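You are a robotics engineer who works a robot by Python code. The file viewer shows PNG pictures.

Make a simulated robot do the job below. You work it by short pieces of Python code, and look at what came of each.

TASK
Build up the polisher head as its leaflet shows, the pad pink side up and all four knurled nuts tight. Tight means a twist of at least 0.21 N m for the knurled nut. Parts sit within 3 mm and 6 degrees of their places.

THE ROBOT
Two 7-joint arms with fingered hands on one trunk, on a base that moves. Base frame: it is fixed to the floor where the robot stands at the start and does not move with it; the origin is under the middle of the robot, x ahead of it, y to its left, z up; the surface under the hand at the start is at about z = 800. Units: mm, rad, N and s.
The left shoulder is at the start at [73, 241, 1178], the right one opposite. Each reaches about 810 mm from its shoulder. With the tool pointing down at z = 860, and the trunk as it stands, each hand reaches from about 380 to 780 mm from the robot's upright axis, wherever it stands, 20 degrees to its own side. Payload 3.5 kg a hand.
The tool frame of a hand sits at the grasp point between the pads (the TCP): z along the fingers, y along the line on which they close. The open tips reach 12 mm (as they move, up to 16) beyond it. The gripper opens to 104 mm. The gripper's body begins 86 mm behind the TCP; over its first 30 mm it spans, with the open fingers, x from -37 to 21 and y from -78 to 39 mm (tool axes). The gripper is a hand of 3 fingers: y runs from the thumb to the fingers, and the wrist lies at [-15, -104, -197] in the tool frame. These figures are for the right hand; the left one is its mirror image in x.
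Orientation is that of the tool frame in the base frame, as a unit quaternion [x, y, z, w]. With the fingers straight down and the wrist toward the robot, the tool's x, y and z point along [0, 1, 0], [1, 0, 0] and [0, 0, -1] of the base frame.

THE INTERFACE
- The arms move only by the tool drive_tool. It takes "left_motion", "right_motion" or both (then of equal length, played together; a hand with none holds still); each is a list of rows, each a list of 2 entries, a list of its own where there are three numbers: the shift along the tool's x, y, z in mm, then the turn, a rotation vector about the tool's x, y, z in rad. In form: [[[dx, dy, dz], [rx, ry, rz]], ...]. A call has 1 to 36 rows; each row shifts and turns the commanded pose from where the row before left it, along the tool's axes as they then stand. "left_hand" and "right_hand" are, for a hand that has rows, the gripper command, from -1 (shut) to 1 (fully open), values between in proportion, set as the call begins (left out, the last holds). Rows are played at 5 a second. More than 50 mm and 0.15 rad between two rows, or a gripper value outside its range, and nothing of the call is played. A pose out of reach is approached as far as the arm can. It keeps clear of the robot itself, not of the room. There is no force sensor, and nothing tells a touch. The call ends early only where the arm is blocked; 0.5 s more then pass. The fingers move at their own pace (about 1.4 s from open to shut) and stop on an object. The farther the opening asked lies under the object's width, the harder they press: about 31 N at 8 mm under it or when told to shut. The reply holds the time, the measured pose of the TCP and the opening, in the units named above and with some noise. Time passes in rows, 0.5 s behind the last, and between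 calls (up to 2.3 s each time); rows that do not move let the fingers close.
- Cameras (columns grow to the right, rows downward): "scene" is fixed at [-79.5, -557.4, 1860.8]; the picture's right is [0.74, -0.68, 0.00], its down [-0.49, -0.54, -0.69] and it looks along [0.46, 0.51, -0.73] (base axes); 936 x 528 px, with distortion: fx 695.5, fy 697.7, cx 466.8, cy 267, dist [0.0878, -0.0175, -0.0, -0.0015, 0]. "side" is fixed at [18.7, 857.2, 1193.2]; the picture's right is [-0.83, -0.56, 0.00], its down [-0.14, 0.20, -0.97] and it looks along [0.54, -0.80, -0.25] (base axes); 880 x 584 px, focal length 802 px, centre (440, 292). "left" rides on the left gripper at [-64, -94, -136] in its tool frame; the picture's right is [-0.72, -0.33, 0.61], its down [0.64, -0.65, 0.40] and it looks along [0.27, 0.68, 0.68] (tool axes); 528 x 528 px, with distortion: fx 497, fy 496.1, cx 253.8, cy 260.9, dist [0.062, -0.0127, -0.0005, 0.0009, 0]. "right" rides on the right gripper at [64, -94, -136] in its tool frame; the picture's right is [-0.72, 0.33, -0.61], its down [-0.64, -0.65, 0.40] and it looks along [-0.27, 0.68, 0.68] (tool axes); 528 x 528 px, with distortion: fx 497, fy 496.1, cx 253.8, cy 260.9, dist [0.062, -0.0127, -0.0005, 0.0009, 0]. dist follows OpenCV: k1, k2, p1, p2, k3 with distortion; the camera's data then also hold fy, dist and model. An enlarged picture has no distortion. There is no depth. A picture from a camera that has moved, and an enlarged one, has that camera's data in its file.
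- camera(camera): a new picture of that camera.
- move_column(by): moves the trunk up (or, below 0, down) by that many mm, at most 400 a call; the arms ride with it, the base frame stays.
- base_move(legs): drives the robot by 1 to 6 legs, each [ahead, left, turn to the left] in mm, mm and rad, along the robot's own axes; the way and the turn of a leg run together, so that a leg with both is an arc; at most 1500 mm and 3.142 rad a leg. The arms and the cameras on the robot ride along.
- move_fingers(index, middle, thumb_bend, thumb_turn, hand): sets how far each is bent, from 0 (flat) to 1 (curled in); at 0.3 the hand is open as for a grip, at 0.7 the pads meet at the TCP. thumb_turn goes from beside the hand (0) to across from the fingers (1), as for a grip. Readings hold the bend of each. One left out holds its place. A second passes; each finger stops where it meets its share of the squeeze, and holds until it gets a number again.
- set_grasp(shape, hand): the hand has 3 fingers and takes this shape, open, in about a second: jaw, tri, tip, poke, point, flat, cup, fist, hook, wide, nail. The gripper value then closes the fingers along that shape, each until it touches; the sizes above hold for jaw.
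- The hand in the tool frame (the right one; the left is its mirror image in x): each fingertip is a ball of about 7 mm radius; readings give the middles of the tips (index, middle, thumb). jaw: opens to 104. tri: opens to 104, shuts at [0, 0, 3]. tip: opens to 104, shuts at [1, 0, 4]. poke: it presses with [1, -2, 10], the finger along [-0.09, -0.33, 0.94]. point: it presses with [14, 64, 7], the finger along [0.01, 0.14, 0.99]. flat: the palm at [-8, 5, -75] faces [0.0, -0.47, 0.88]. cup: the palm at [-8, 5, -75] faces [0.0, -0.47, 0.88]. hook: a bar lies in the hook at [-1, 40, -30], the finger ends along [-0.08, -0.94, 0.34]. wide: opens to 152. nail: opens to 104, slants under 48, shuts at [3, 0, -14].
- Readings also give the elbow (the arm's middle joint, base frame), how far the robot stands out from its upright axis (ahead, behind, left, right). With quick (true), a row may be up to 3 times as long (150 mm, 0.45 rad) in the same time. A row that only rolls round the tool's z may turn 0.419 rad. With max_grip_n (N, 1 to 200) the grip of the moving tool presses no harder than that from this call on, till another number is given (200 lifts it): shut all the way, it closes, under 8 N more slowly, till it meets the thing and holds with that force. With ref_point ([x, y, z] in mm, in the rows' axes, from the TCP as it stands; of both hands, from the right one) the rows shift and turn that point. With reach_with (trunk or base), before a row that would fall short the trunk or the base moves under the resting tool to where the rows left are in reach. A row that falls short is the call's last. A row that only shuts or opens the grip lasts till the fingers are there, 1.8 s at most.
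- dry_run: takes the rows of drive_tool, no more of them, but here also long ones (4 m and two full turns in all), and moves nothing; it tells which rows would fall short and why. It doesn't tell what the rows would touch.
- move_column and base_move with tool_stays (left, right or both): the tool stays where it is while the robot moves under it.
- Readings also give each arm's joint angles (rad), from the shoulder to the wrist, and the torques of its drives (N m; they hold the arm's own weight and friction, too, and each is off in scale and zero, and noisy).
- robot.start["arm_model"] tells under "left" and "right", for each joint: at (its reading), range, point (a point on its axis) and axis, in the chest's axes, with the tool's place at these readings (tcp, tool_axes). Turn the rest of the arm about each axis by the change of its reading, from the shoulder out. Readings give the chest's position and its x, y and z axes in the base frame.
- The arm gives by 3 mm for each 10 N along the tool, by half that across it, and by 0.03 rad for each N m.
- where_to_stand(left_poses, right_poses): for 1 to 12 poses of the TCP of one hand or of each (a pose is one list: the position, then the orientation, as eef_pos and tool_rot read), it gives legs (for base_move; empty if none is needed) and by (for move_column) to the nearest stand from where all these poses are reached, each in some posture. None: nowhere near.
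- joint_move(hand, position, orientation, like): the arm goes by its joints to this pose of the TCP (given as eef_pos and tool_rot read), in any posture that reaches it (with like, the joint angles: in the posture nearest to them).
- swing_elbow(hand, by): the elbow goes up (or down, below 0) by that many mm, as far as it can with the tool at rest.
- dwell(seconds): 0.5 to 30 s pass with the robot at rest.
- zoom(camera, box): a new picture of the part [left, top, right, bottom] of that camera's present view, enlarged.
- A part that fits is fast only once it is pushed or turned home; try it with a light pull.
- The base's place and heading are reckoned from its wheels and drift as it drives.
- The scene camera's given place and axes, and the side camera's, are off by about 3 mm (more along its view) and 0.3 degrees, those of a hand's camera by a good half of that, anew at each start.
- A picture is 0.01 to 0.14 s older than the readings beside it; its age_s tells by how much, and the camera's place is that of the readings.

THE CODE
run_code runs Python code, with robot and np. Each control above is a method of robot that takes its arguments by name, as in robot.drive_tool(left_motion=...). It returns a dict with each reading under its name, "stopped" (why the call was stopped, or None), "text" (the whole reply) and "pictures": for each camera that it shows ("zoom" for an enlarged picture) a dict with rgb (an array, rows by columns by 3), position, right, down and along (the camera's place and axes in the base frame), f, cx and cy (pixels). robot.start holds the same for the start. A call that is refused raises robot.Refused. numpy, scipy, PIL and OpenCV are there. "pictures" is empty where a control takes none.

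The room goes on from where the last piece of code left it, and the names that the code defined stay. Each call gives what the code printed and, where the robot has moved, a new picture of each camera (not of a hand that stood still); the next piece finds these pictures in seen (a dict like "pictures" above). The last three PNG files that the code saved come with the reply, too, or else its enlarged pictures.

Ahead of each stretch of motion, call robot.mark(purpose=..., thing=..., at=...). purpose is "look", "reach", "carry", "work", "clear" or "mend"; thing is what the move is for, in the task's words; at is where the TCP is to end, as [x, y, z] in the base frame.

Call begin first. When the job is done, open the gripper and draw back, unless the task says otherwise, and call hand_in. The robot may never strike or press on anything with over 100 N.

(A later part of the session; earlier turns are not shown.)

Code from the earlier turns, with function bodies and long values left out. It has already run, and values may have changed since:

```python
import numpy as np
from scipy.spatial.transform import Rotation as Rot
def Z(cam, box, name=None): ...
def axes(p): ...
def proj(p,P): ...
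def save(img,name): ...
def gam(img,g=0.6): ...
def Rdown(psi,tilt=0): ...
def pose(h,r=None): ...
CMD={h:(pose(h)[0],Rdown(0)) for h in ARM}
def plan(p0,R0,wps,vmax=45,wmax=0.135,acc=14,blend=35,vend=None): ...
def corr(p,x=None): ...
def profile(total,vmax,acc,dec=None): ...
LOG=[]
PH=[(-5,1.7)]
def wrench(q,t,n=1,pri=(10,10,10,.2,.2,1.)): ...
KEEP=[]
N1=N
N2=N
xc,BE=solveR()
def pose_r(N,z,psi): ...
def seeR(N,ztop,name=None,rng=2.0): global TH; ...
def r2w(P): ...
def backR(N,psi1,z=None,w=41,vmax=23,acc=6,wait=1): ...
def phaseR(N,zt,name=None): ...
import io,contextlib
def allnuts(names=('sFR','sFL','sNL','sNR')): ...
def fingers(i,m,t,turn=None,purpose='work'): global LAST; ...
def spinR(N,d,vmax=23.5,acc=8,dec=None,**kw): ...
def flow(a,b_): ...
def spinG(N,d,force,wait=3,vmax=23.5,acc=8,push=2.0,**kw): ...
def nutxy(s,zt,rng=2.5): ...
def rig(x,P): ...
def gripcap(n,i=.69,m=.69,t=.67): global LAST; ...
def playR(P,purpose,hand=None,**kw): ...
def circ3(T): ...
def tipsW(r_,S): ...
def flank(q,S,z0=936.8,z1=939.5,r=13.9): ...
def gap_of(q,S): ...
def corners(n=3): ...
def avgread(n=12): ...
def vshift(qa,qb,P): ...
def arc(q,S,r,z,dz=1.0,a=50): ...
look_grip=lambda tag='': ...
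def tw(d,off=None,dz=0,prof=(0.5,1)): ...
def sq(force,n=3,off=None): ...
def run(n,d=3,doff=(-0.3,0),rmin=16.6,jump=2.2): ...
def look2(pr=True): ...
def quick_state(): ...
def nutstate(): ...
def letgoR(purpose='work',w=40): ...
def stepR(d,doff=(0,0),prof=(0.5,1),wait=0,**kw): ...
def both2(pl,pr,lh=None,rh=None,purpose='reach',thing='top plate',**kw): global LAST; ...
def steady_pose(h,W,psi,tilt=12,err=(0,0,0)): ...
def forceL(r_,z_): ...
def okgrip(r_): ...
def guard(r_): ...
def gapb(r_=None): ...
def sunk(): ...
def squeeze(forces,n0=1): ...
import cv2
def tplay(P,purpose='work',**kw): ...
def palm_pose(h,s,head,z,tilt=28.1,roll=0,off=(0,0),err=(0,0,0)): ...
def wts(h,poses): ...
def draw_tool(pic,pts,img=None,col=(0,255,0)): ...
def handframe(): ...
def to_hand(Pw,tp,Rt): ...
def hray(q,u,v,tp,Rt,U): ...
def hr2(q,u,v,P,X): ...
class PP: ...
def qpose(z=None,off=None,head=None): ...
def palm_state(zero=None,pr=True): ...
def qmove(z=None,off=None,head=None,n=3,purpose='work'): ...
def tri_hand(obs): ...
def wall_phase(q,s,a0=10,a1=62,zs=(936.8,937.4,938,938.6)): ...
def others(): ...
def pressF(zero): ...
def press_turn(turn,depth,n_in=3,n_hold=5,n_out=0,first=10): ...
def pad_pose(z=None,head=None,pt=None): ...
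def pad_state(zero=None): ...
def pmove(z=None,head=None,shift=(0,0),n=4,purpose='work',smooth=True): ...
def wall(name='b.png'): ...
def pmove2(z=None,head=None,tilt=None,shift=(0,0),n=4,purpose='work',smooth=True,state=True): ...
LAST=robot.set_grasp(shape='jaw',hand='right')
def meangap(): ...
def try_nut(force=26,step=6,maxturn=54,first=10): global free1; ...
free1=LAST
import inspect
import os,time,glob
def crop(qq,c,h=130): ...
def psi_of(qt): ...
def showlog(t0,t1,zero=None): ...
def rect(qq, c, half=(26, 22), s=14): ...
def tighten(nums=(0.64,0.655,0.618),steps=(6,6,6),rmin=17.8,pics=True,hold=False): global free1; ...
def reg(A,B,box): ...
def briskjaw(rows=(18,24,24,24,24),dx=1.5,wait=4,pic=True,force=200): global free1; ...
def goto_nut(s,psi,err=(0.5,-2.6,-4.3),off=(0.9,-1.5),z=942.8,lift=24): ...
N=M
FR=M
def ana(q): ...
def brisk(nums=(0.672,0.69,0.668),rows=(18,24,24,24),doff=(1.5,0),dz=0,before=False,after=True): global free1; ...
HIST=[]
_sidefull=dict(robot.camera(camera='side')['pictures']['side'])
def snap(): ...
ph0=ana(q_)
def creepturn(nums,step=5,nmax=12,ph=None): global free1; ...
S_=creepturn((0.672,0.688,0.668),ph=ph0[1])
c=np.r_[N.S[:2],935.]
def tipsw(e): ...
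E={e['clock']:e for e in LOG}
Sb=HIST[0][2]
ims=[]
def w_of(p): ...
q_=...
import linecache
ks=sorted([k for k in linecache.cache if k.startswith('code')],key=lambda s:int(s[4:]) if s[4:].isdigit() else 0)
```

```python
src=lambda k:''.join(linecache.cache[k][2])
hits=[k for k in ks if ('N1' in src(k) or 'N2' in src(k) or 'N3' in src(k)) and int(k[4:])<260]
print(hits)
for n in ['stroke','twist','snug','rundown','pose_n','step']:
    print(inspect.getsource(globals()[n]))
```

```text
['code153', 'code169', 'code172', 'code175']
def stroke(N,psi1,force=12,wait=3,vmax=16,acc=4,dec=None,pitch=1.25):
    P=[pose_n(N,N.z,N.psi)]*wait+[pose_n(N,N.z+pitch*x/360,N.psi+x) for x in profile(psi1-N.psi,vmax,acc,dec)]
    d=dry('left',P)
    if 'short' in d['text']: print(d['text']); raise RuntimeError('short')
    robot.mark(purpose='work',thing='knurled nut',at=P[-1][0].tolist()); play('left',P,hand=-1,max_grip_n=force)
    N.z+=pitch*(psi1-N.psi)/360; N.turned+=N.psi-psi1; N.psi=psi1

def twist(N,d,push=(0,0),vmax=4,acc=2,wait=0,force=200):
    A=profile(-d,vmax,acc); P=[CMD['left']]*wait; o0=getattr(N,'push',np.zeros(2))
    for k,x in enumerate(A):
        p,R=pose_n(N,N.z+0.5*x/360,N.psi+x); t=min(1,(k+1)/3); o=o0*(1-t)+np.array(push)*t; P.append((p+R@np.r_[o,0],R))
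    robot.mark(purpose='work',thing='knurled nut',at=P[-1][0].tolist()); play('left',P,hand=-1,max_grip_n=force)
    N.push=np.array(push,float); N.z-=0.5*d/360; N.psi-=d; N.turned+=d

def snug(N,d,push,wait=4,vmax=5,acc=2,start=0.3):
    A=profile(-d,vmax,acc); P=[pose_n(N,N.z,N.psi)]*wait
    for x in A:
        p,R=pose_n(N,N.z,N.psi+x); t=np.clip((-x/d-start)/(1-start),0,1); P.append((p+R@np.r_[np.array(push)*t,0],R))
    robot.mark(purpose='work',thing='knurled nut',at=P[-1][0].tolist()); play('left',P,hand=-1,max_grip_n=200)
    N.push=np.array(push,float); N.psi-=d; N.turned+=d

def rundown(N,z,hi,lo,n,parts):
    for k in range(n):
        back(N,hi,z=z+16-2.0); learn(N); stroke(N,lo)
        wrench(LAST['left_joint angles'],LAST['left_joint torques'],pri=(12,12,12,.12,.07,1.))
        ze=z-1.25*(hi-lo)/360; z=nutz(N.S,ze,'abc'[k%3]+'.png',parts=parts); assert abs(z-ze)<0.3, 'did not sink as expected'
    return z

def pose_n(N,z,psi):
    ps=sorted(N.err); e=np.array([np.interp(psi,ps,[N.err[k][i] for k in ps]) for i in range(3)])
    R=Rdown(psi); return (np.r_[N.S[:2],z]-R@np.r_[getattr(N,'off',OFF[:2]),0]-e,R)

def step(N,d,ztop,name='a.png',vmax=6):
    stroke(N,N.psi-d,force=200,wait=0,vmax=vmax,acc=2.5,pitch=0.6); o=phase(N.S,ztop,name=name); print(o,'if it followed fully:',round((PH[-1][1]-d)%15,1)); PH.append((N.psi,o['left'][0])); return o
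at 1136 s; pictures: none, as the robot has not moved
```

```python
import re
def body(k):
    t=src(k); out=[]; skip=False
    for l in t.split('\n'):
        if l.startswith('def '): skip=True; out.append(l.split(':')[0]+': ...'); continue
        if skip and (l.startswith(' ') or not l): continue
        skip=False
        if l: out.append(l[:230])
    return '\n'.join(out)
for i in range(128,176):
    b=body('code%d'%i)
    if re.search(r'stroke\(|twist\(|snug\(|step\(|letgo\(|probe\(|rundown\(|mini\(|stretch\(',b): print('#',i); print(b[:700])
```

```text
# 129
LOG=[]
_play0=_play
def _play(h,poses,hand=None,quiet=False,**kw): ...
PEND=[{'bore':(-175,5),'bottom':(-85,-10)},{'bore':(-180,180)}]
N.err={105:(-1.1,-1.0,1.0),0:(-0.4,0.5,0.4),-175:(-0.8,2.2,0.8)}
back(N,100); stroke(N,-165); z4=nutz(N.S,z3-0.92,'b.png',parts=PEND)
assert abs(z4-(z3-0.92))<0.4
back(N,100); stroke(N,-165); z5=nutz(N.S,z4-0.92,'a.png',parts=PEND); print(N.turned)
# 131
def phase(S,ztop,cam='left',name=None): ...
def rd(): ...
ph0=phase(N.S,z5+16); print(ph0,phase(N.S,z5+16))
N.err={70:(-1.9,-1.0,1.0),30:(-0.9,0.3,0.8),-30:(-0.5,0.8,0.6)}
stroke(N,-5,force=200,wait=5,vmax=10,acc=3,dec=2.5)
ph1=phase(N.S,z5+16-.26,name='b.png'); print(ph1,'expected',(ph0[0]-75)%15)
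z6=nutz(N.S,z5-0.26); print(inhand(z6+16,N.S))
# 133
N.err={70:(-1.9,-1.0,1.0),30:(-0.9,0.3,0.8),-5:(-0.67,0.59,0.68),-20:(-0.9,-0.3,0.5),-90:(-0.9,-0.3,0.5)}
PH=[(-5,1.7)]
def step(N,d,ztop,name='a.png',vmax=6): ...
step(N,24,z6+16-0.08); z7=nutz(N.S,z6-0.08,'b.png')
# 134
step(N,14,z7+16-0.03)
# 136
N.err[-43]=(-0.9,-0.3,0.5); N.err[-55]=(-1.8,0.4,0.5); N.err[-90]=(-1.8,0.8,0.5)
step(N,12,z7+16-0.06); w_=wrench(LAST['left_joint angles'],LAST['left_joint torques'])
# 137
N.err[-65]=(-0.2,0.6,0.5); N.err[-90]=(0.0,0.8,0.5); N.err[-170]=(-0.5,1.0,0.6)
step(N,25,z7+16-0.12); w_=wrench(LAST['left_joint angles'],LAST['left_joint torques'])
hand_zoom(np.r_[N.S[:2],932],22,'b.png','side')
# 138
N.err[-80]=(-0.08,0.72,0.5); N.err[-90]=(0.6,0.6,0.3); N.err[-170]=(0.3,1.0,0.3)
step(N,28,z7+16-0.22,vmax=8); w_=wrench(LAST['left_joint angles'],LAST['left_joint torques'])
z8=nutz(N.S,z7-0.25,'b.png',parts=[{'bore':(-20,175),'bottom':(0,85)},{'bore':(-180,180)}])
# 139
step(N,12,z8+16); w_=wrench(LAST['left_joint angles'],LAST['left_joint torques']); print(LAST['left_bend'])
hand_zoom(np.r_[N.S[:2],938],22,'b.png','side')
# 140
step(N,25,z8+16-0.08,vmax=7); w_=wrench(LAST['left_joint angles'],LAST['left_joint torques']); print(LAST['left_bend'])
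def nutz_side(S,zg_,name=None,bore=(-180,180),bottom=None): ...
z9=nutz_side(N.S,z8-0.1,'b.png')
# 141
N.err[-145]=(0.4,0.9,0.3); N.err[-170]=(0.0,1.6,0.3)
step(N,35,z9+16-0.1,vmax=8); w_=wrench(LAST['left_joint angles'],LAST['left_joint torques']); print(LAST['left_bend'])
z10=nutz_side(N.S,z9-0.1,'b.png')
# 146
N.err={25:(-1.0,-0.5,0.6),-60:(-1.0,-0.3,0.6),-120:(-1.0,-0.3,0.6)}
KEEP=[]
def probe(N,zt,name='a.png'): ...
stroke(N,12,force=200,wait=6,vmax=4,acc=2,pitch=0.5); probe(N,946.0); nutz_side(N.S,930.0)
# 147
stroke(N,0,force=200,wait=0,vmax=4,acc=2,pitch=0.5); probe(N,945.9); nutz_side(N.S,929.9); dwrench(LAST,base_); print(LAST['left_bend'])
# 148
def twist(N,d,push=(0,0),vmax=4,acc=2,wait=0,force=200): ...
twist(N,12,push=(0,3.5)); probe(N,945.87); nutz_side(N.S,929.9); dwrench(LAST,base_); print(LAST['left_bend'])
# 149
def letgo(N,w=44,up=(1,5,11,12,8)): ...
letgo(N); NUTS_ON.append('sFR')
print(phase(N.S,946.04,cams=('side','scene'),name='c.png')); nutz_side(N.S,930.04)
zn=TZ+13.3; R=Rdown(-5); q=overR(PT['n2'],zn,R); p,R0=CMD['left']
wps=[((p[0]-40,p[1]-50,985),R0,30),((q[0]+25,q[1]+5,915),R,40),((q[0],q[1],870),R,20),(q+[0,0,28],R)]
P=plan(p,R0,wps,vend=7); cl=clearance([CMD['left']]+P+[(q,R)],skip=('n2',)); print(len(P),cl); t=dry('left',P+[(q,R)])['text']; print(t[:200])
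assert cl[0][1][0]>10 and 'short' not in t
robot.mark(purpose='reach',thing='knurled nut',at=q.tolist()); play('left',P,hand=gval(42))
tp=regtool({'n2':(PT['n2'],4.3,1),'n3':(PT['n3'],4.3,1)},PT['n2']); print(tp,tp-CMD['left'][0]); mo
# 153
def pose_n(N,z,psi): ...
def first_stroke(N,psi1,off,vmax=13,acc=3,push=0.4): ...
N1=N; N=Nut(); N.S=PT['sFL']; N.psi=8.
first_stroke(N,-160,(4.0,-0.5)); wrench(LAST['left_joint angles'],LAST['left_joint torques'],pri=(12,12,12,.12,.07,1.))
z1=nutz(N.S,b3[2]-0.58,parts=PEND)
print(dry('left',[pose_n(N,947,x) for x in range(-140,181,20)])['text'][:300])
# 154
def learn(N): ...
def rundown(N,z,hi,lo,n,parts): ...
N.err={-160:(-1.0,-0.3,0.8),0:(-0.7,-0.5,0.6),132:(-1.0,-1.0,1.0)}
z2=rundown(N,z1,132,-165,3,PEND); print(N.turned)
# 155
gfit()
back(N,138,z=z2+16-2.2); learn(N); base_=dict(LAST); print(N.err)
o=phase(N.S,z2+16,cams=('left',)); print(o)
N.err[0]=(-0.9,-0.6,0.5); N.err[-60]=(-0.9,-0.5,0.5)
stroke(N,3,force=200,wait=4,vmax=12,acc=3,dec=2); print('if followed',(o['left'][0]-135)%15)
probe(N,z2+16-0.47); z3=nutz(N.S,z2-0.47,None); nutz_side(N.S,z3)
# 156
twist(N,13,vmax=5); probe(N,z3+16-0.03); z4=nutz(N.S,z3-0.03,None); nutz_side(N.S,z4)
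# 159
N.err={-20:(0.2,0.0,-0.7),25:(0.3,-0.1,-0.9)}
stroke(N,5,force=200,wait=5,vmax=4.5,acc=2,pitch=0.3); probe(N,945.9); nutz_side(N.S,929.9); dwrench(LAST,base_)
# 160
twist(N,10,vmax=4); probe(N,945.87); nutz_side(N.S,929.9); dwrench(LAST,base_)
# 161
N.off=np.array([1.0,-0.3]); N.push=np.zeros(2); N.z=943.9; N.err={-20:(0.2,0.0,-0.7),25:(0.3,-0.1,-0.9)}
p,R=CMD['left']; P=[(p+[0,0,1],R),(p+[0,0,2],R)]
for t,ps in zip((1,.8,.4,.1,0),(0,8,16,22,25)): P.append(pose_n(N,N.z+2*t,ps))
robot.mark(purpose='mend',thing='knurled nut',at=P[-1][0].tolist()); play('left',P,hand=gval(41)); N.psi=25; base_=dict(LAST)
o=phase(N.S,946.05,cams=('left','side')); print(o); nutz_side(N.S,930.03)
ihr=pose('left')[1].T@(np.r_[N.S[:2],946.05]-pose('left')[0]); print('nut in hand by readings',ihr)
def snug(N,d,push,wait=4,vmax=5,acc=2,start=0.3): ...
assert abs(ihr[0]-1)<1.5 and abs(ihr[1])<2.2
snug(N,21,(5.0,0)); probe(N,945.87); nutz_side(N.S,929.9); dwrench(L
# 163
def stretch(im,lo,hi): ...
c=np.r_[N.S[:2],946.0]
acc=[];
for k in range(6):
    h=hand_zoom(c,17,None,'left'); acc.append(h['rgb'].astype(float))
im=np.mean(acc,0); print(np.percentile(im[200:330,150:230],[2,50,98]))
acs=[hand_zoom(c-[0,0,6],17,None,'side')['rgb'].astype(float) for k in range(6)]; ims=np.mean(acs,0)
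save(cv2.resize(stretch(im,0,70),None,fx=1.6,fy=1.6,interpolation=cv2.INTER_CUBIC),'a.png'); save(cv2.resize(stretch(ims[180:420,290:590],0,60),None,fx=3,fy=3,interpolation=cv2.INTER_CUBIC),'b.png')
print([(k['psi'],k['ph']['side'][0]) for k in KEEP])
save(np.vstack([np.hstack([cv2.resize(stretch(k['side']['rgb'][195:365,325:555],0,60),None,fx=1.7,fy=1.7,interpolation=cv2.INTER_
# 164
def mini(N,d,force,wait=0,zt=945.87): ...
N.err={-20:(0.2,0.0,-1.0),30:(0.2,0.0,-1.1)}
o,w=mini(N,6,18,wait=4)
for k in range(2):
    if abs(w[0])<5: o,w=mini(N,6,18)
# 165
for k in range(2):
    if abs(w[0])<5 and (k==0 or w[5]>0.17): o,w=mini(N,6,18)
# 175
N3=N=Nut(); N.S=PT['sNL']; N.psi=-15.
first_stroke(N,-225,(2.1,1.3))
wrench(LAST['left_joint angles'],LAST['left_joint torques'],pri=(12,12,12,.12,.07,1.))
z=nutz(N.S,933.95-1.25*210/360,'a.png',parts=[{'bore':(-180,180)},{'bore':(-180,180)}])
at 1136 s; pictures: none, as the robot has not moved
```

```python
print(PH)
for k in KEEP:
    print({a:(b if a in('psi','ph') else type(b).__name__) for a,b in k.items()})
for i in list(range(142,146))+[157,158,162,166,167]: print('#',i); print(body('code%d'%i)[:420])
```

```text
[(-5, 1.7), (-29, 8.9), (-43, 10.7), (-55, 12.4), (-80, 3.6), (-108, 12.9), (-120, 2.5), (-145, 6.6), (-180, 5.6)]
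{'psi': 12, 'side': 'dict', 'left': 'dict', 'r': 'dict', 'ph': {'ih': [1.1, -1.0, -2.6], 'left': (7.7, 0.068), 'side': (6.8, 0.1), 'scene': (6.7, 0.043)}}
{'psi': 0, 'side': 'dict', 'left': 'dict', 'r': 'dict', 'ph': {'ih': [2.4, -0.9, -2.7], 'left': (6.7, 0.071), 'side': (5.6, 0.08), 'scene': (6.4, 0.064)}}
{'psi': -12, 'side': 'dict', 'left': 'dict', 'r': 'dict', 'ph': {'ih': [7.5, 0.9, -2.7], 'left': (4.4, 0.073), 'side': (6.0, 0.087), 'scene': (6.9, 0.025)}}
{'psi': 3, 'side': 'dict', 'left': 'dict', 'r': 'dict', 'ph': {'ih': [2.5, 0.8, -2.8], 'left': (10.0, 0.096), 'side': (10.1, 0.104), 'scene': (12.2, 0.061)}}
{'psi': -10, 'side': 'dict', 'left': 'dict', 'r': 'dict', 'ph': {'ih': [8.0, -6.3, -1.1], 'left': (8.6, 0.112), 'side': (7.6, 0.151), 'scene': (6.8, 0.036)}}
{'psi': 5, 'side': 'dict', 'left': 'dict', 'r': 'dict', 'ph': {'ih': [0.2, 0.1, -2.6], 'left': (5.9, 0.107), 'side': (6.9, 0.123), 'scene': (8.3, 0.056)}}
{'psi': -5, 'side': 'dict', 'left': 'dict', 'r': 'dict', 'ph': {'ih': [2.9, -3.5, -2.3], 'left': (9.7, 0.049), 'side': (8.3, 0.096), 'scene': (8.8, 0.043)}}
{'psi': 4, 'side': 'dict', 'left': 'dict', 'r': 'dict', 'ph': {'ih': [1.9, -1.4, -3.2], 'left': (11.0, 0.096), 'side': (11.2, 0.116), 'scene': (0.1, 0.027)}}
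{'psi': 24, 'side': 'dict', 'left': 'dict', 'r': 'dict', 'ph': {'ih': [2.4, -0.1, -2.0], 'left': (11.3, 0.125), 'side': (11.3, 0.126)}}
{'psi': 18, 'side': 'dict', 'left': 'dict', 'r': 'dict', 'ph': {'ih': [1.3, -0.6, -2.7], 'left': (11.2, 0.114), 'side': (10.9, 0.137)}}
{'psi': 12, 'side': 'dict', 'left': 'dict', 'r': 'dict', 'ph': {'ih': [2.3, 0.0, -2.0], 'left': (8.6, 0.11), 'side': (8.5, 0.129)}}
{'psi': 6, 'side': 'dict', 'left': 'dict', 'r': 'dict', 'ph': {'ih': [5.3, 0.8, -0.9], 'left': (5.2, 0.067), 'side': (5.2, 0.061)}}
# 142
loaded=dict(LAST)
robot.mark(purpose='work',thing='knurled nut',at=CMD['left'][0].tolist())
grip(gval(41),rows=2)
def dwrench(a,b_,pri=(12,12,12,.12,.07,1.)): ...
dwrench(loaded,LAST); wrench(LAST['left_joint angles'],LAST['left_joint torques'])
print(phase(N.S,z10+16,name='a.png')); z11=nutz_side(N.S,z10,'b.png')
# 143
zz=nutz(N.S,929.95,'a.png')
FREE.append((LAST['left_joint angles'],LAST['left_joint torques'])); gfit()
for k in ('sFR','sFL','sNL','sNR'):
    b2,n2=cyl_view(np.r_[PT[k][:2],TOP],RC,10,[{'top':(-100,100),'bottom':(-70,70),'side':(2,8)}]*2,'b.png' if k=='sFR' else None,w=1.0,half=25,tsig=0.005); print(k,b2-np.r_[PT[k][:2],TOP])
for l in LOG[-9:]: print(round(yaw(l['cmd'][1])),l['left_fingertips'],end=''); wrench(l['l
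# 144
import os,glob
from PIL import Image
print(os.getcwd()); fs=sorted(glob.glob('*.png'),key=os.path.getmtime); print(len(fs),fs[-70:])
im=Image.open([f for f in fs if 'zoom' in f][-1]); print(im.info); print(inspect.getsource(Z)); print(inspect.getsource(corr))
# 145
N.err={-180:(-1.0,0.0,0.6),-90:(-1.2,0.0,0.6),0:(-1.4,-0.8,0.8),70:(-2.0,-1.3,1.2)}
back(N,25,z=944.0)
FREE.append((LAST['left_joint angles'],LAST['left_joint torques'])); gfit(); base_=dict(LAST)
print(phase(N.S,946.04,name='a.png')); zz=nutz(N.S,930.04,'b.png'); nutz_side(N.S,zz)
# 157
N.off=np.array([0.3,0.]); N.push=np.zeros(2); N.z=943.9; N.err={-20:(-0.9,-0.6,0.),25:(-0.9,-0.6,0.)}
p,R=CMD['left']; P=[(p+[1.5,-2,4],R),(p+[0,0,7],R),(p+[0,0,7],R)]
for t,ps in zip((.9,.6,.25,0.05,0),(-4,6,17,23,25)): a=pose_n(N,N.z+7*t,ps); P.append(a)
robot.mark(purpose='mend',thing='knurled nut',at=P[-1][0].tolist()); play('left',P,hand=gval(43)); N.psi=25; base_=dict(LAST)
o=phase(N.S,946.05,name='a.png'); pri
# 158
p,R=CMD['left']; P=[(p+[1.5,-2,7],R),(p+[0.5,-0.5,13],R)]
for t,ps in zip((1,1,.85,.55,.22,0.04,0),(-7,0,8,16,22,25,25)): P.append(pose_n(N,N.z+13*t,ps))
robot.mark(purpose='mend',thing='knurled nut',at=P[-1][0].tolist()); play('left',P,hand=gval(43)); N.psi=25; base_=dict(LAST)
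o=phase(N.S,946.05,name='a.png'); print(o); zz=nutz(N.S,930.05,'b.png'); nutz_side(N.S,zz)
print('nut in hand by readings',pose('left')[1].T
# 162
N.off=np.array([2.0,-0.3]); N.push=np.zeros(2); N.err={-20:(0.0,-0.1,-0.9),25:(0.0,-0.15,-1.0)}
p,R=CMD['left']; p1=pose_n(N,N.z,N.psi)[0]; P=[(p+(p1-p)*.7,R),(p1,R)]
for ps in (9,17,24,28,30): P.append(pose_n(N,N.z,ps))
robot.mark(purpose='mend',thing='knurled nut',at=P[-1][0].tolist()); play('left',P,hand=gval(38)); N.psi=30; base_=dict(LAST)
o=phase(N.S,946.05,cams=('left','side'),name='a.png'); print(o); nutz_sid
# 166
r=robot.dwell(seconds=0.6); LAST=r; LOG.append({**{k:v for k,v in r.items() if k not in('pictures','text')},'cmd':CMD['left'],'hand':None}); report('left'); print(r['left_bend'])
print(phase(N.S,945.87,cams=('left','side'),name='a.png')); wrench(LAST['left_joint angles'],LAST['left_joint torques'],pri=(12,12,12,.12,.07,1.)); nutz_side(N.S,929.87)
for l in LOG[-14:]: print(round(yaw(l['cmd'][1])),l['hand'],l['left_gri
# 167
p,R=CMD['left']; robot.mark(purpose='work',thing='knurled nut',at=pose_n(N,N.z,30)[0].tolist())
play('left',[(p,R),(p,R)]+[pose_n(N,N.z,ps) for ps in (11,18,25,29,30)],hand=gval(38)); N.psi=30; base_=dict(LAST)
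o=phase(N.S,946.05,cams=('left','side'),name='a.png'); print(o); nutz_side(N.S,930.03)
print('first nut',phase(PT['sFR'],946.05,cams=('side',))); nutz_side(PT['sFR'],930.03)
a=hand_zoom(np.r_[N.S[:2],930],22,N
at 1136 s; pictures: none, as the robot has not moved
```

```python
for k in KEEP:
    e=k['r']; c_,r_=circ3(e['left_fingertips'])
    with contextlib.redirect_stdout(io.StringIO()): w=wrench(e['left_joint angles'],e['left_joint torques'],pri=(12,12,12,.12,.07,1.))
    Nn=N; N=N1 if KEEP.index(k)<3 else N2
    try: a=ana(corr(k['side']))
    except Exception as ex: a=ex
    N=Nn
    print(e['clock'],k['psi'],k['ph']['ih'],e['left_fingertips'],'w',e['left_gripper_width'],c_,r_,'F',w[:3].round(0),'Mz %.2f'%w[5],a)
save(np.vstack([np.hstack([gam(KEEP[i]['side']['rgb'][130:400,240:640],.7) for i in r]) for r in ((0,1,3),(8,9,10))]),'a.png')
```

```text
371.3 12 [1.1, -1.0, -2.6] [[-4.3, 16.3, 3.3], [11.7, 14.4, 2.8], [-5.1, -17.6, 2.3]] w 18.1 [ 1.8 -0.8] 18.2 F [ 0. -1.  0.] Mz 0.19 (np.float64(-0.342), 6.5, np.float64(0.09))
372.6 0 [2.4, -0.9, -2.7] [[-9.0, 12.7, 2.0], [12.4, 16.2, 4.0], [-5.2, -15.0, 2.7]] w 17.3 [4.  0.4] 17.9 F [ 4. -1. -1.] Mz 0.32 (np.float64(-0.331), 5.7, np.float64(0.07))
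373.8 -12 [7.5, 0.9, -2.7] [[-5.8, 4.8, 0.0], [9.8, 18.4, 4.3], [-1.1, -14.7, 0.7]] w 16.6 [13. -1.] 19.6 F [13.  5. -1.] Mz 0.28 (np.float64(-0.333), 6.2, np.float64(0.09))
435.8 3 [2.5, 0.8, -2.8] [[-5.5, 15.3, 2.9], [10.7, 15.4, 3.9], [-3.6, -15.5, 1.7]] w 18.2 [2.7 0.3] 17.1 F [2. 2. 0.] Mz 0.27 (np.float64(-0.322), 9.9, np.float64(0.11))
437.5 -10 [8.0, -6.3, -1.1] [[-6.0, 7.9, 2.1], [9.3, 8.4, 3.6], [-8.5, 6.8, -5.7]] w 7.1 [  2.4 -14.6] 24.0 F [ 10. -10.  -2.] Mz -0.08 (np.float64(-0.335), 7.6, np.float64(0.15))
442.0 5 [0.2, 0.1, -2.6] [[-5.6, 15.8, 3.5], [11.4, 16.4, 3.0], [-4.6, -17.5, 1.8]] w 18.3 [ 3.5 -0.6] 18.7 F [-1.  1. -0.] Mz 0.15 (np.float64(-0.341), 6.9, np.float64(0.12))
443.1 -5 [2.9, -3.5, -2.3] [[-1.7, 11.2, 1.9], [12.8, 11.6, 3.4], [-5.8, -9.4, 0.3]] w 13.6 [ 5.9 -1. ] 14.4 F [ 8. -3. -2.] Mz -0.09 (np.float64(-0.345), 8.3, np.float64(0.09))
449.6 4 [1.9, -1.4, -3.2] [[-0.4, 15.4, 2.8], [11.6, 13.0, 2.5], [-6.6, -17.0, 2.0]] w 16.2 [ 2.4 -1.9] 17.5 F [ 9. -4. -3.] Mz -0.02 (np.float64(-0.343), 11.2, np.float64(0.12))
453.6 24 [2.4, -0.1, -2.0] [[-5.7, 16.5, 4.1], [11.1, 16.9, 4.1], [-0.4, -18.1, 1.9]] w 20.7 [3.1 0.1] 18.6 F [-1. -1. -0.] Mz 0.03 (np.float64(-0.341), 11.3, np.float64(0.13))
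454.5 18 [1.3, -0.6, -2.7] [[-5.7, 16.5, 4.1], [10.3, 16.2, 3.8], [-2.9, -18.5, 1.8]] w 20.1 [ 2.  -0.5] 18.7 F [-1. -1. -0.] Mz 0.06 (np.float64(-0.338), 10.9, np.float64(0.14))
Traceback (most recent call last):
  File "code400", line 4, in <module>
    Nn=N; N=N1 if KEEP.index(k)<3 else N2
                  ~~~~~~~~~~^^^
ValueError: The truth value of an array with more than one element is ambiguous. Use a.any() or a.all()
at 1136 s; pictures: none, as the robot has not moved
```

```python
N=N2
for k in KEEP[10:]:
    e=k['r']; c_,r_=circ3(e['left_fingertips'])
    with contextlib.redirect_stdout(io.StringIO()): w=wrench(e['left_joint angles'],e['left_joint torques'],pri=(12,12,12,.12,.07,1.))
    print(e['clock'],k['psi'],k['ph']['ih'],e['left_fingertips'],'w',e['left_gripper_width'],c_,r_,'F',w[:3].round(0),'Mz %.2f'%w[5],ana(corr(k['side'])))
N=FR
save(np.vstack([np.hstack([gam(KEEP[i]['side']['rgb'][130:400,240:640],.7) for i in r]) for r in ((0,1,3),(8,9,10))]),'a.png')
```

```text
455.6 12 [2.3, 0.0, -2.0] [[-5.7, 16.5, 4.1], [10.3, 16.2, 3.8], [-2.6, -16.6, 1.3]] w 19.9 [2.  0.5] 17.7 F [ 2. -2. -0.] Mz 0.19 (np.float64(-0.348), 8.6, np.float64(0.13))
456.7 6 [5.3, 0.8, -0.9] [[-6.6, 9.3, 3.3], [10.4, 14.0, 4.3], [1.8, -14.3, 1.8]] w 15.5 [5.1 0.2] 14.8 F [5. 2. 1.] Mz 0.03 (np.float64(-0.337), 5.3, np.float64(0.06))
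at 1136 s; pictures: a.png
```

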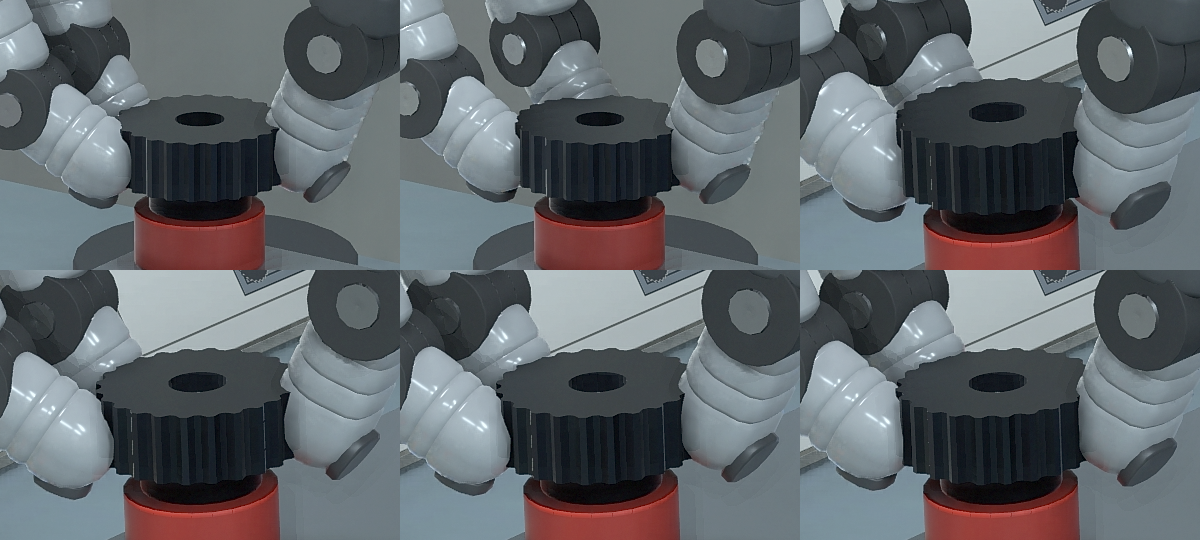

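```python
N=FR; N.off=np.array([-1.2,-1.3]); N.z=941.8; free1=LAST
P=[pose_r(N,N.z,N.psi)]*3+[pose_r(N,N.z,N.psi+x) for x in profile(33,10,4)]
playR(P,'mend',hand=-1,max_grip_n=8,quiet=True); N.psi+=33; quick_state()
backR(N,108,vmax=14,acc=7,wait=3)
ih=seeR(N,946.2,'a.png',rng=3)[0]; q_=snap(); print(ana(q_)); save(gam(q_['rgb'],.7),'b.png'); print(phaseR(N,946.2))
```

```text
1139.9 psi 80 [0.63, 0.65, 0.61] [[6.4, 15.7, 3.7], [-10.8, 13.7, 3.7], [0.1, -21.1, 2.5]] w 19.7 | F [ 2.  -1.7 -1.6] Mz -0.07 circle [-0.2 -2.1] 19.0
right t 1142.9 pos [473.7 199.7 943.7] err [ 1.91 -2.94 -2.4 ] yaw 107.7 roterr(mrad) [ 2.   0.3 -4.9] w 39.0 stopped None
   q [1.73, 0.97, -2.204, 1.775, 1.836, -0.396, -0.478] tq [8.99, 0.6, 7.13, 1.85, -0.02, 0.54, 0.05] tips [[6.0, 27.6, 4.6], [-10.7, 27.4, 4.0], [0.1, -29.4, 2.7]] chest [17.0, 19.8, 1291.1]
nut seen at [-1.47 -0.77] res 0.09 in hand [-0.72 -0.95 -3.31] tcp err [-0.41 -3.55 -3.21]
(np.float64(0.058), 13.7, np.float64(0.05))
(14.3, 0.228)
at 1146 s; pictures: scene, right, side, a.png, b.png
```

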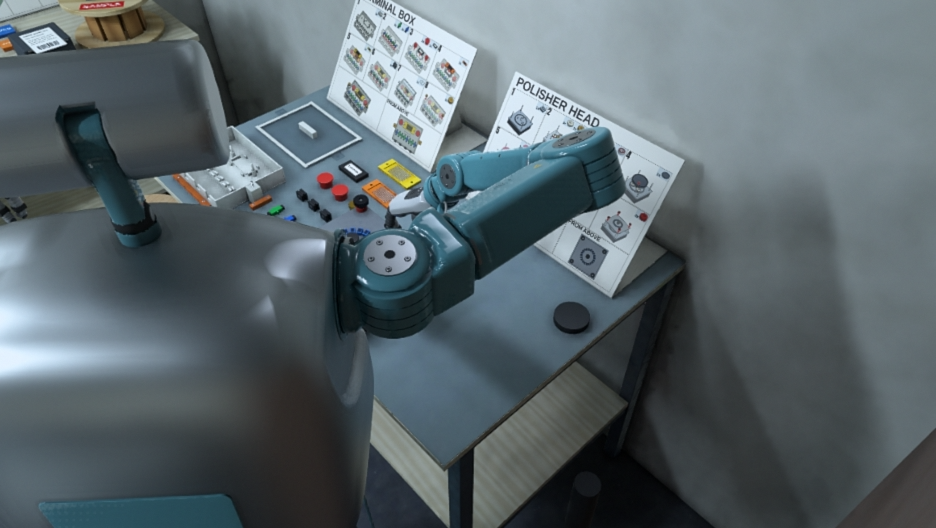

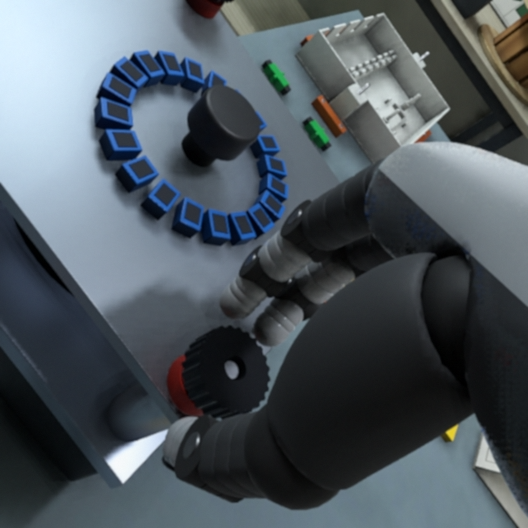

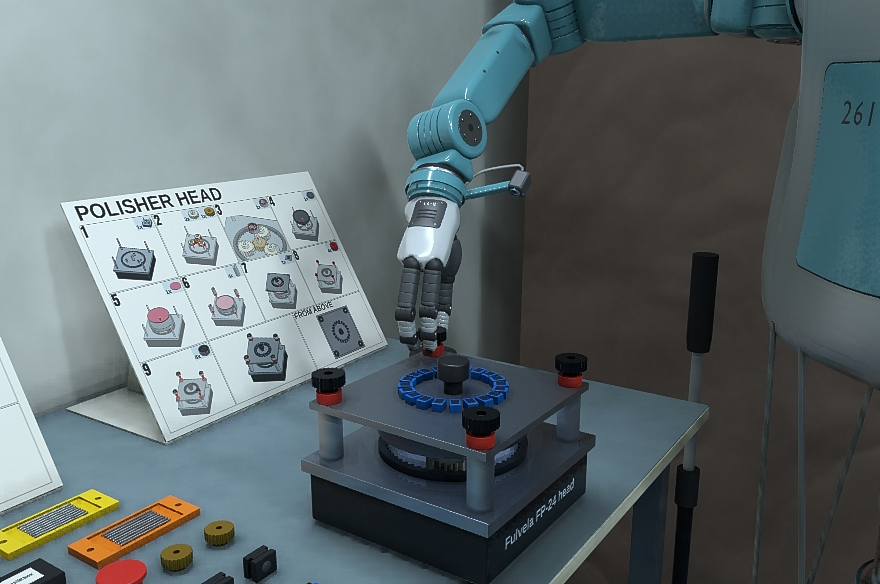

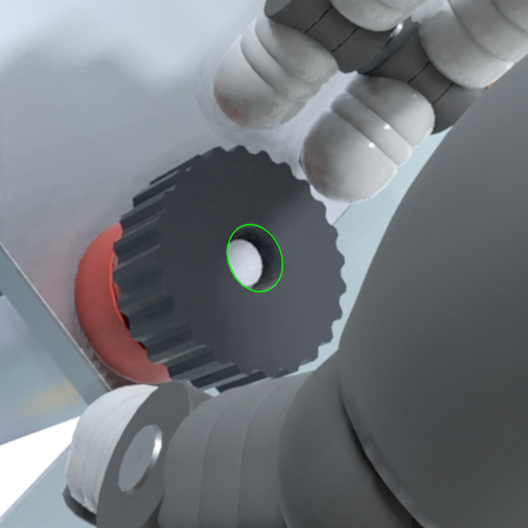

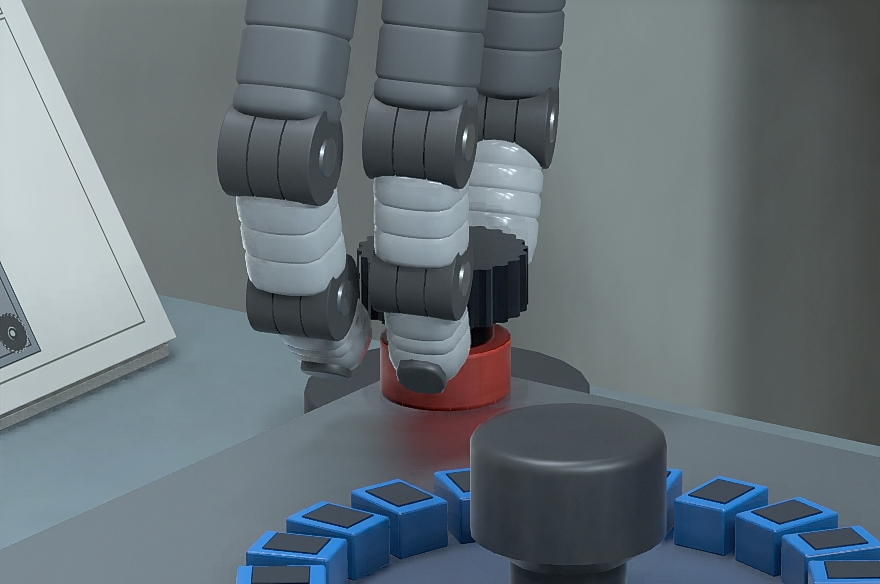

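```python
def home(force=22,parts=(46,16,14,12,10),rmin=16.9,ph=None,vmax=10,target=None):
    global free1
    free1=LAST; t0=time.time(); S_=[]
    playR([pose_r(N,N.z,N.psi)]*3,'work',hand=-1,max_grip_n=force,quiet=True); w,c_,r_=quick_state(); print('    wall %.1f'%(time.time()-t0))
    res='ok'; tot=0
    if r_<rmin: res='sunk at closing'; parts=()
    for d in parts:
        t0=time.time(); xs=profile(d,vmax,3.5); playR([pose_r(N,N.z-1.25*x/360,N.psi-x) for x in xs],'work',quiet=True); N.z-=1.25*d/360; N.psi-=d; N.turned+=d
        w,c_,r_=quick_state(); print('    wall %.1f for %.1f s'%(time.time()-t0,len(xs)*.2+.5))
        if r_<rmin or abs(c_[0]+2)>5: res='gave'; break
        if N.psi<=66:
            S_.append(snap()); a=ana(S_[-1]); print('       ',a)
            if target is not None and a[0]<target: break
    if LAST['right_fingertips'][2][1]>-7:
        p0,R0=CMD['right']; playR([(p0+[0,0,h],R0) for h in (6,15,24)],'mend',quiet=True); res='thumb off, lifted'
    elif res!='ok' and N.psi<=66: S_.append(snap()); print('       ',ana(S_[-1]))
    letgoR(); S_.append(snap()); print(res,'released',ana(S_[-1])); HIST.append((N.name,LAST['clock'],S_)); return S_
N.z=942.4; N.off=np.array([-1.6,-1.3])
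S_=home()
c=np.r_[N.S[:2],935.]; save(np.vstack([np.hstack([gam(rect(v,c,(26,18),9),.6) for v in (S_+[S_[-1]]*12)[i:i+3]]) for i in range(0,len(S_),3)]),'a.png')
```

```text
1150.1 psi 108 [0.64, 0.64, 0.61] [[7.4, 13.9, 4.5], [-11.6, 14.0, 4.2], [0.6, -19.9, 2.5]] w 16.3 | F [-2.   1.6  0.5] Mz -0.11 circle [-2.2 -1.8] 18.4
    wall 5.5
STOPPED clock: 1152.5
left_eef_pos: [-60.2, 569.1, 1109.1]
left_tool_rot: [0.986, 0.168, 0.0, -0.003]
left_gripper_width: 97.3
left_shape: jaw
left_bend: [0.3, 0.3, 0.34, 0.97]
left_fingertips: [[-5.9, 57.9, 3.6], [10.6, 59.1, 4.1], [-1.0, -58.9, 2.1]]
left_joint angles: [2.002, 1.182, -2.03, 1.36, 2.323, -1.719, -1.934]
left_joint torques: [10.76, -2.91, 2.95, -0.74, 0.69, -0.15, 0.08]
left_elbow: [-271.4, 467.8, 1325.1]
right_eef_pos: [474.7, 204.3, 955.7]
right_tool_rot: [0.246, 0.969, 0.012, 0.001]
right_gripper_width: 6.2
right_shape: jaw
right_bend: [0.75, 0.72, 0.74, 1.0]
right_fingertips: [[4.4, -6.3, -3.3], [-11.2, 3.7, 0.3], [-2.1, 6.9, -5.4]]
right_joint angles: [1.44, 1.031, -1.836, 2.063, 0.6, -0.892, 1.216]
right_joint torques: [7.46, 1.84, 6.98, 2.37, -0.51, -0.02, -0.03]
right_elbow: [510.9, -150.0, 1247.3]
right joints allow a turn about the tool's z of: [2.269, -0.524]
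trunk travel left (down, up): [-386.0, 368.0]
robot x, y, heading: [-1.4, 4.4, 0.86]
stands out: [514.0, 240.0, 577.0, 553.0]
chest position: [16.8, 19.5, 1291.8]
chest axes: [[0.6501, 0.7567, -0.0687], [-0.7585, 0.6516, -0.0001], [0.0447, 0.0522, 0.9976]]
stopped in row 7 (right hand): the arm was blocked; the commanded pose is now the measured one
right t 1152.5 pos [474.7 204.3 955.7] err [2.17 0.63 9.16] yaw 61.5 roterr(mrad) [22.8 -7.7 -8.5] w 6.2 stopped stopped in row 7 (right hand): the arm was blocked; the commanded pose is now the measured one
   q [1.44, 1.031, -1.836, 2.063, 0.6, -0.892, 1.216] tq [7.46, 1.84, 6.98, 2.37, -0.51, -0.02, -0.03] tips [[4.4, -6.3, -3.3], [-11.2, 3.7, 0.3], [-2.1, 6.9, -5.4]] chest [16.8, 19.5, 1291.8]
Traceback (most recent call last):
  File "code242", line 4, in playR
    robot.mark(purpose=purpose,thing='knurled nut',at=r2w(P[-1][0]).tolist()); r=play('right',P,hand,**kw)
                                                                                 ~~~~^^^^^^^^^^^^^^^^^^^^^
  File "code25", line 15, in play
    r=_play(h,poses,hand,quiet,**kw)
  File "code129", line 4, in _play
    r=_play0(h,poses,hand,quiet,**kw); LOG.append({**{k:v for k,v in r.items() if k not in('pictures','text')},'cmd':CMD[h],'hand':hand}); return r
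  File "code17", line 44, in play
    print('STOPPED',r['text']); report(h); raise RuntimeError('stopped')
                                           ^^^^^^^^^^^^^^^^^^^^^^^^^^^^^
RuntimeError: stopped
at 1153 s; pictures: scene, right, side
```

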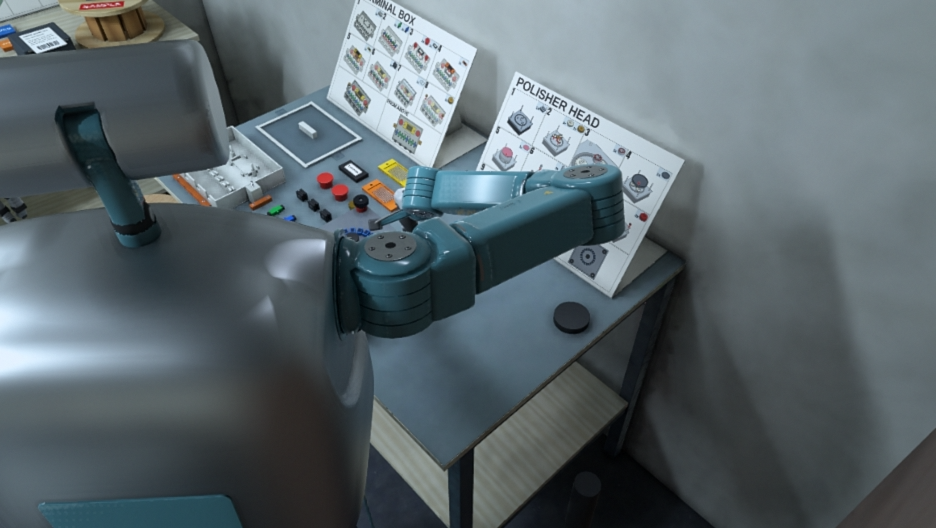

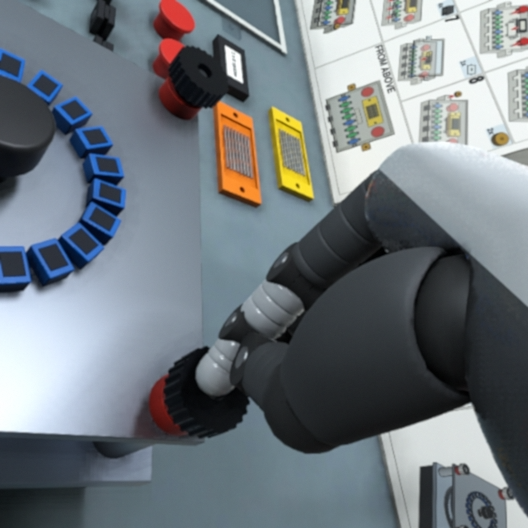

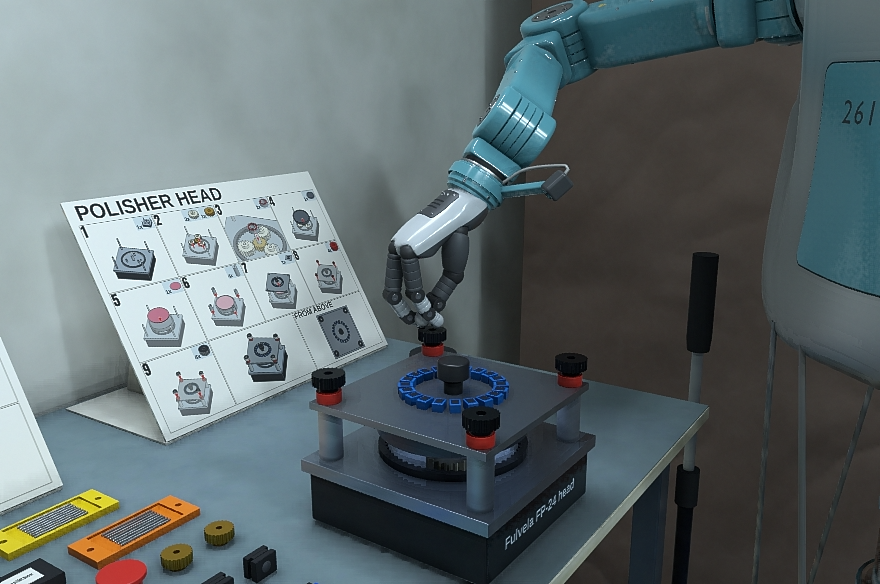

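```python
CMD['right']=pose('right'); p0,R0=CMD['right']; N.psi=61.5
Rt=Rdown(61.5)
playR([(p0+[0,0,5],R0),(p0+[0,0,11],Rt),(p0+[0,0,14],Rt)],'mend',quiet=True); letgoR('mend')
print(LAST['right_fingertips'],pose('right')[0]-CMD['right'][0]); q_=snap(); print(ana(q_)); a=allnuts(); showlog(1142,1160)
```

```text
[[4.9, 27.3, 4.3], [-10.8, 26.8, 4.3], [-0.2, -28.3, 3.2]] [ 0.5  0.6 -1.1]
(np.float64(-0.086), 7.8, np.float64(0.11))
1157.2 {'sFR': (np.float64(-0.086), (7.6, 0.108)), 'sFL': (np.float64(-0.04), (5.0, 0.153)), 'sNL': (np.float64(-0.04), (14.1, 0.171)), 'sNR': (np.float64(-0.144), (9.0, 0.148))}
1142.9 ps108 -0.21 w 39.0 [0.54, 0.54, 0.55, 1.0] [[6.0, 27.6, 4.6], [-10.7, 27.4, 4.0], [0.1, -29.4, 2.7]] d [-0.9 -3.4  2.4] rv [-2. -0.  5.] F [0. 0. 0.] Mz 0.00
1150.1 ps108 -1 w 16.3 [0.64, 0.64, 0.61, 1.0] [[7.4, 13.9, 4.5], [-11.6, 14.0, 4.2], [0.6, -19.9, 2.5]] d [ 0.5 -2.6  2. ] rv [2. 2. 7.] F [-2.  2.  1.] Mz -0.11
1155.7 ps62 None w 0.0 [0.75, 0.75, 0.77, 1.0] [[3.9, -10.6, -2.7], [-9.8, -6.7, -2.5], [-1.4, 17.6, -8.6]] d [-0.4  0.8  0.8] rv [ 3.  3. -5.] F [ 0. -2. -2.] Mz -0.09
1157.2 ps62 -0.23 w 40.3 [0.55, 0.55, 0.54, 1.0] [[4.9, 27.3, 4.3], [-10.8, 26.8, 4.3], [-0.2, -28.3, 3.2]] d [-0.2  0.8  1.1] rv [ 3.  3. -6.] F [ 0. -0. -1.] Mz -0.07
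at 1160 s; pictures: scene, right, side, 4483_zoom.png, 4485_zoom.png, 4487_zoom.png
```

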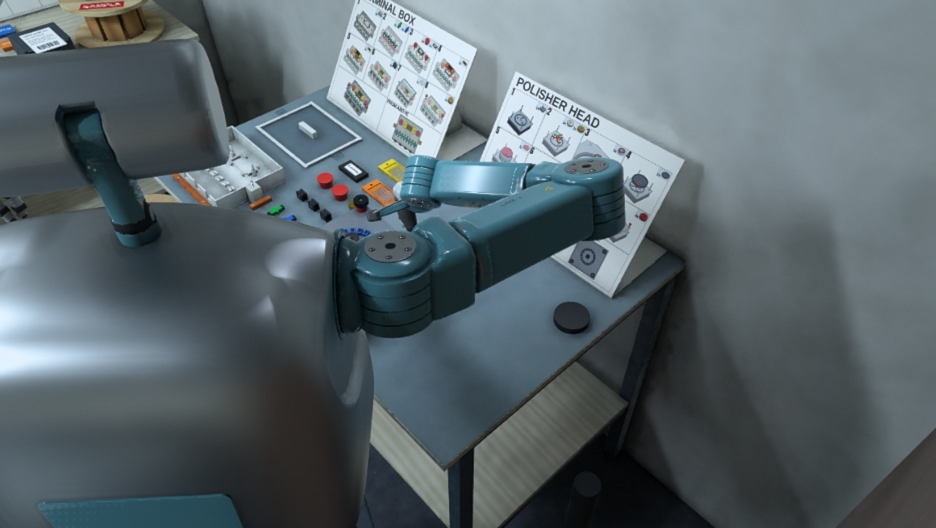

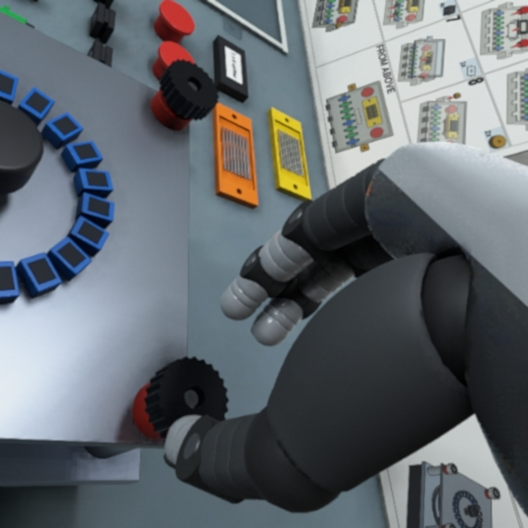

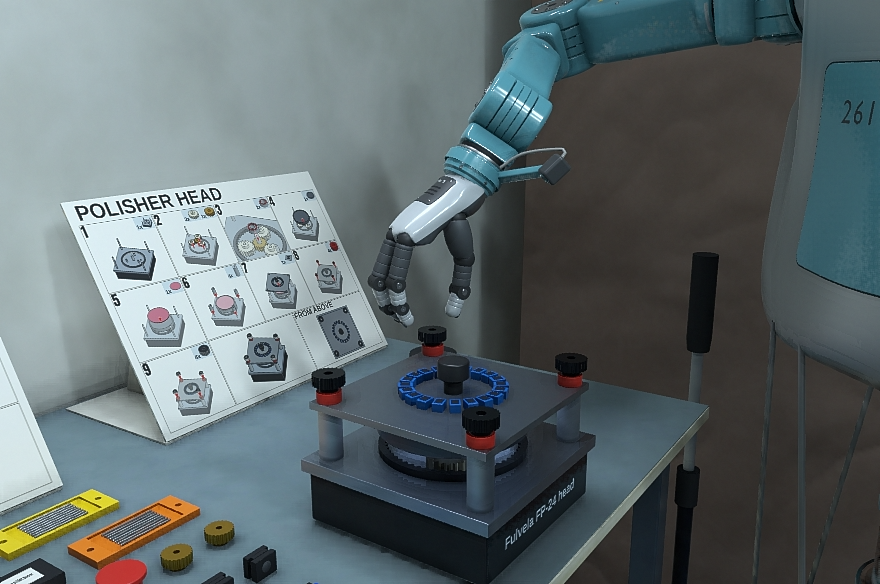

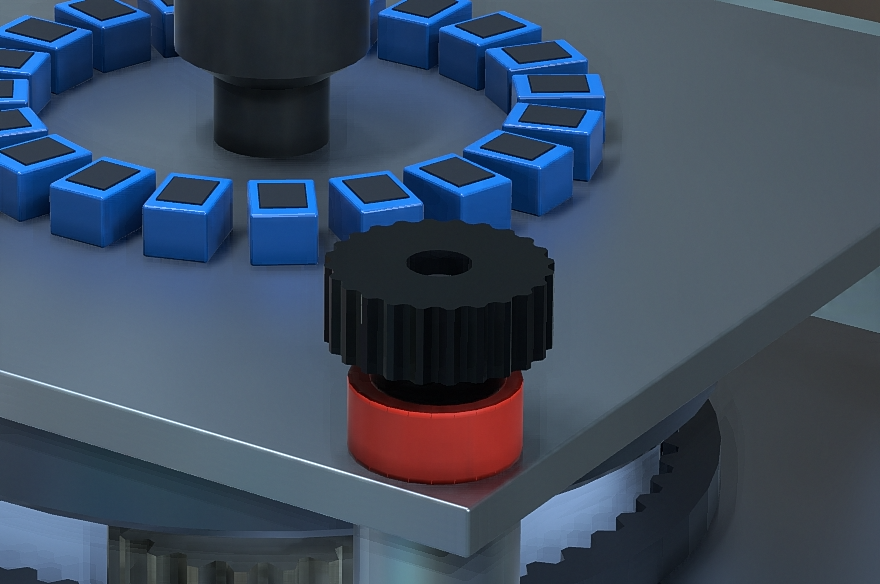

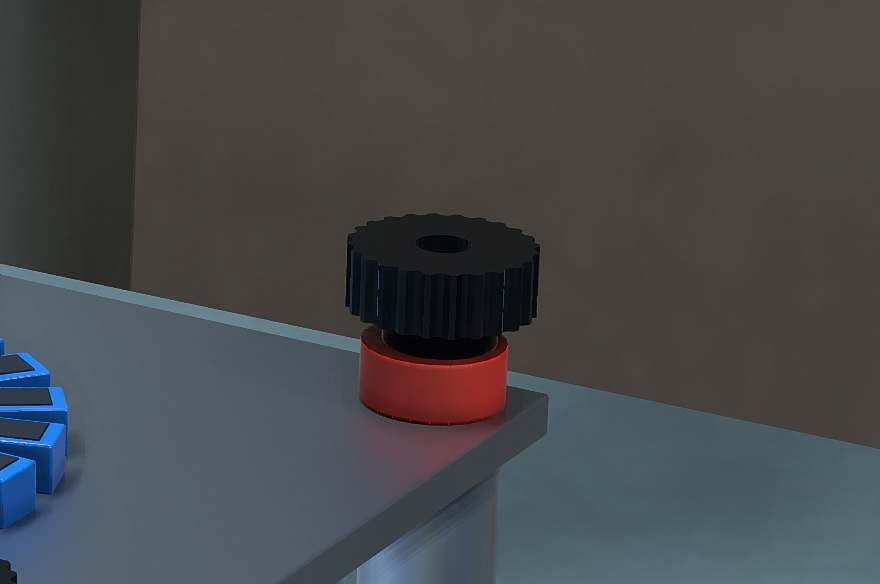

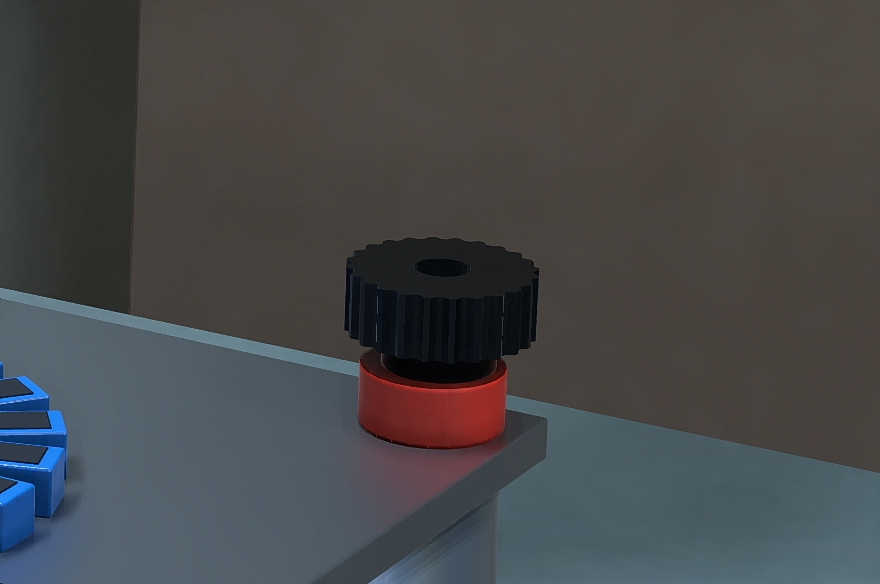

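```python
N.psi=84; N.off=np.array([-0.5,-1.3]); N.z=940.6; N.err={80:np.array([0.5,-2.0,-3.5])}
p0,R0=CMD['right']; a=pose_r(N,N.z+18,N.psi); b=pose_r(N,N.z+7,N.psi)
P=plan(p0,R0,[(a[0],a[1],4),(b[0],b[1])],vmax=12,acc=5); playR(P,'reach',quiet=True)
ih,te,_=seeR(N,946.05,None,rng=3)
R=CMD['right'][1]; want=np.array([N.off[0],N.off[1],-4.5+7]); corr_=R@(ih-want); print('correction',corr_.round(2))
N.err={80:N.err[80]-corr_}
playR([pose_r(N,N.z+3,N.psi),pose_r(N,N.z,N.psi)],'reach',quiet=True); ih,te,_=seeR(N,946.05,'a.png',rng=3); print(N.err,ana(snap()))
```

```text
nut seen at [-0.91 -0.13] res 0.09 in hand [-2.02 -2.4   2.43] tcp err [-1.82 -0.89 -2.61]
correction [ 1.4  -1.26  0.07]
nut seen at [-2.14 -1.49] res 0.08 in hand [ 0.07 -1.9  -5.36] tcp err [-2.45 -1.69 -3.48]
{80: array([-0.9 , -0.74, -3.57])} (np.float64(-0.093), 7.6, np.float64(0.08))
at 1168 s; pictures: scene, right, side, a.png
```

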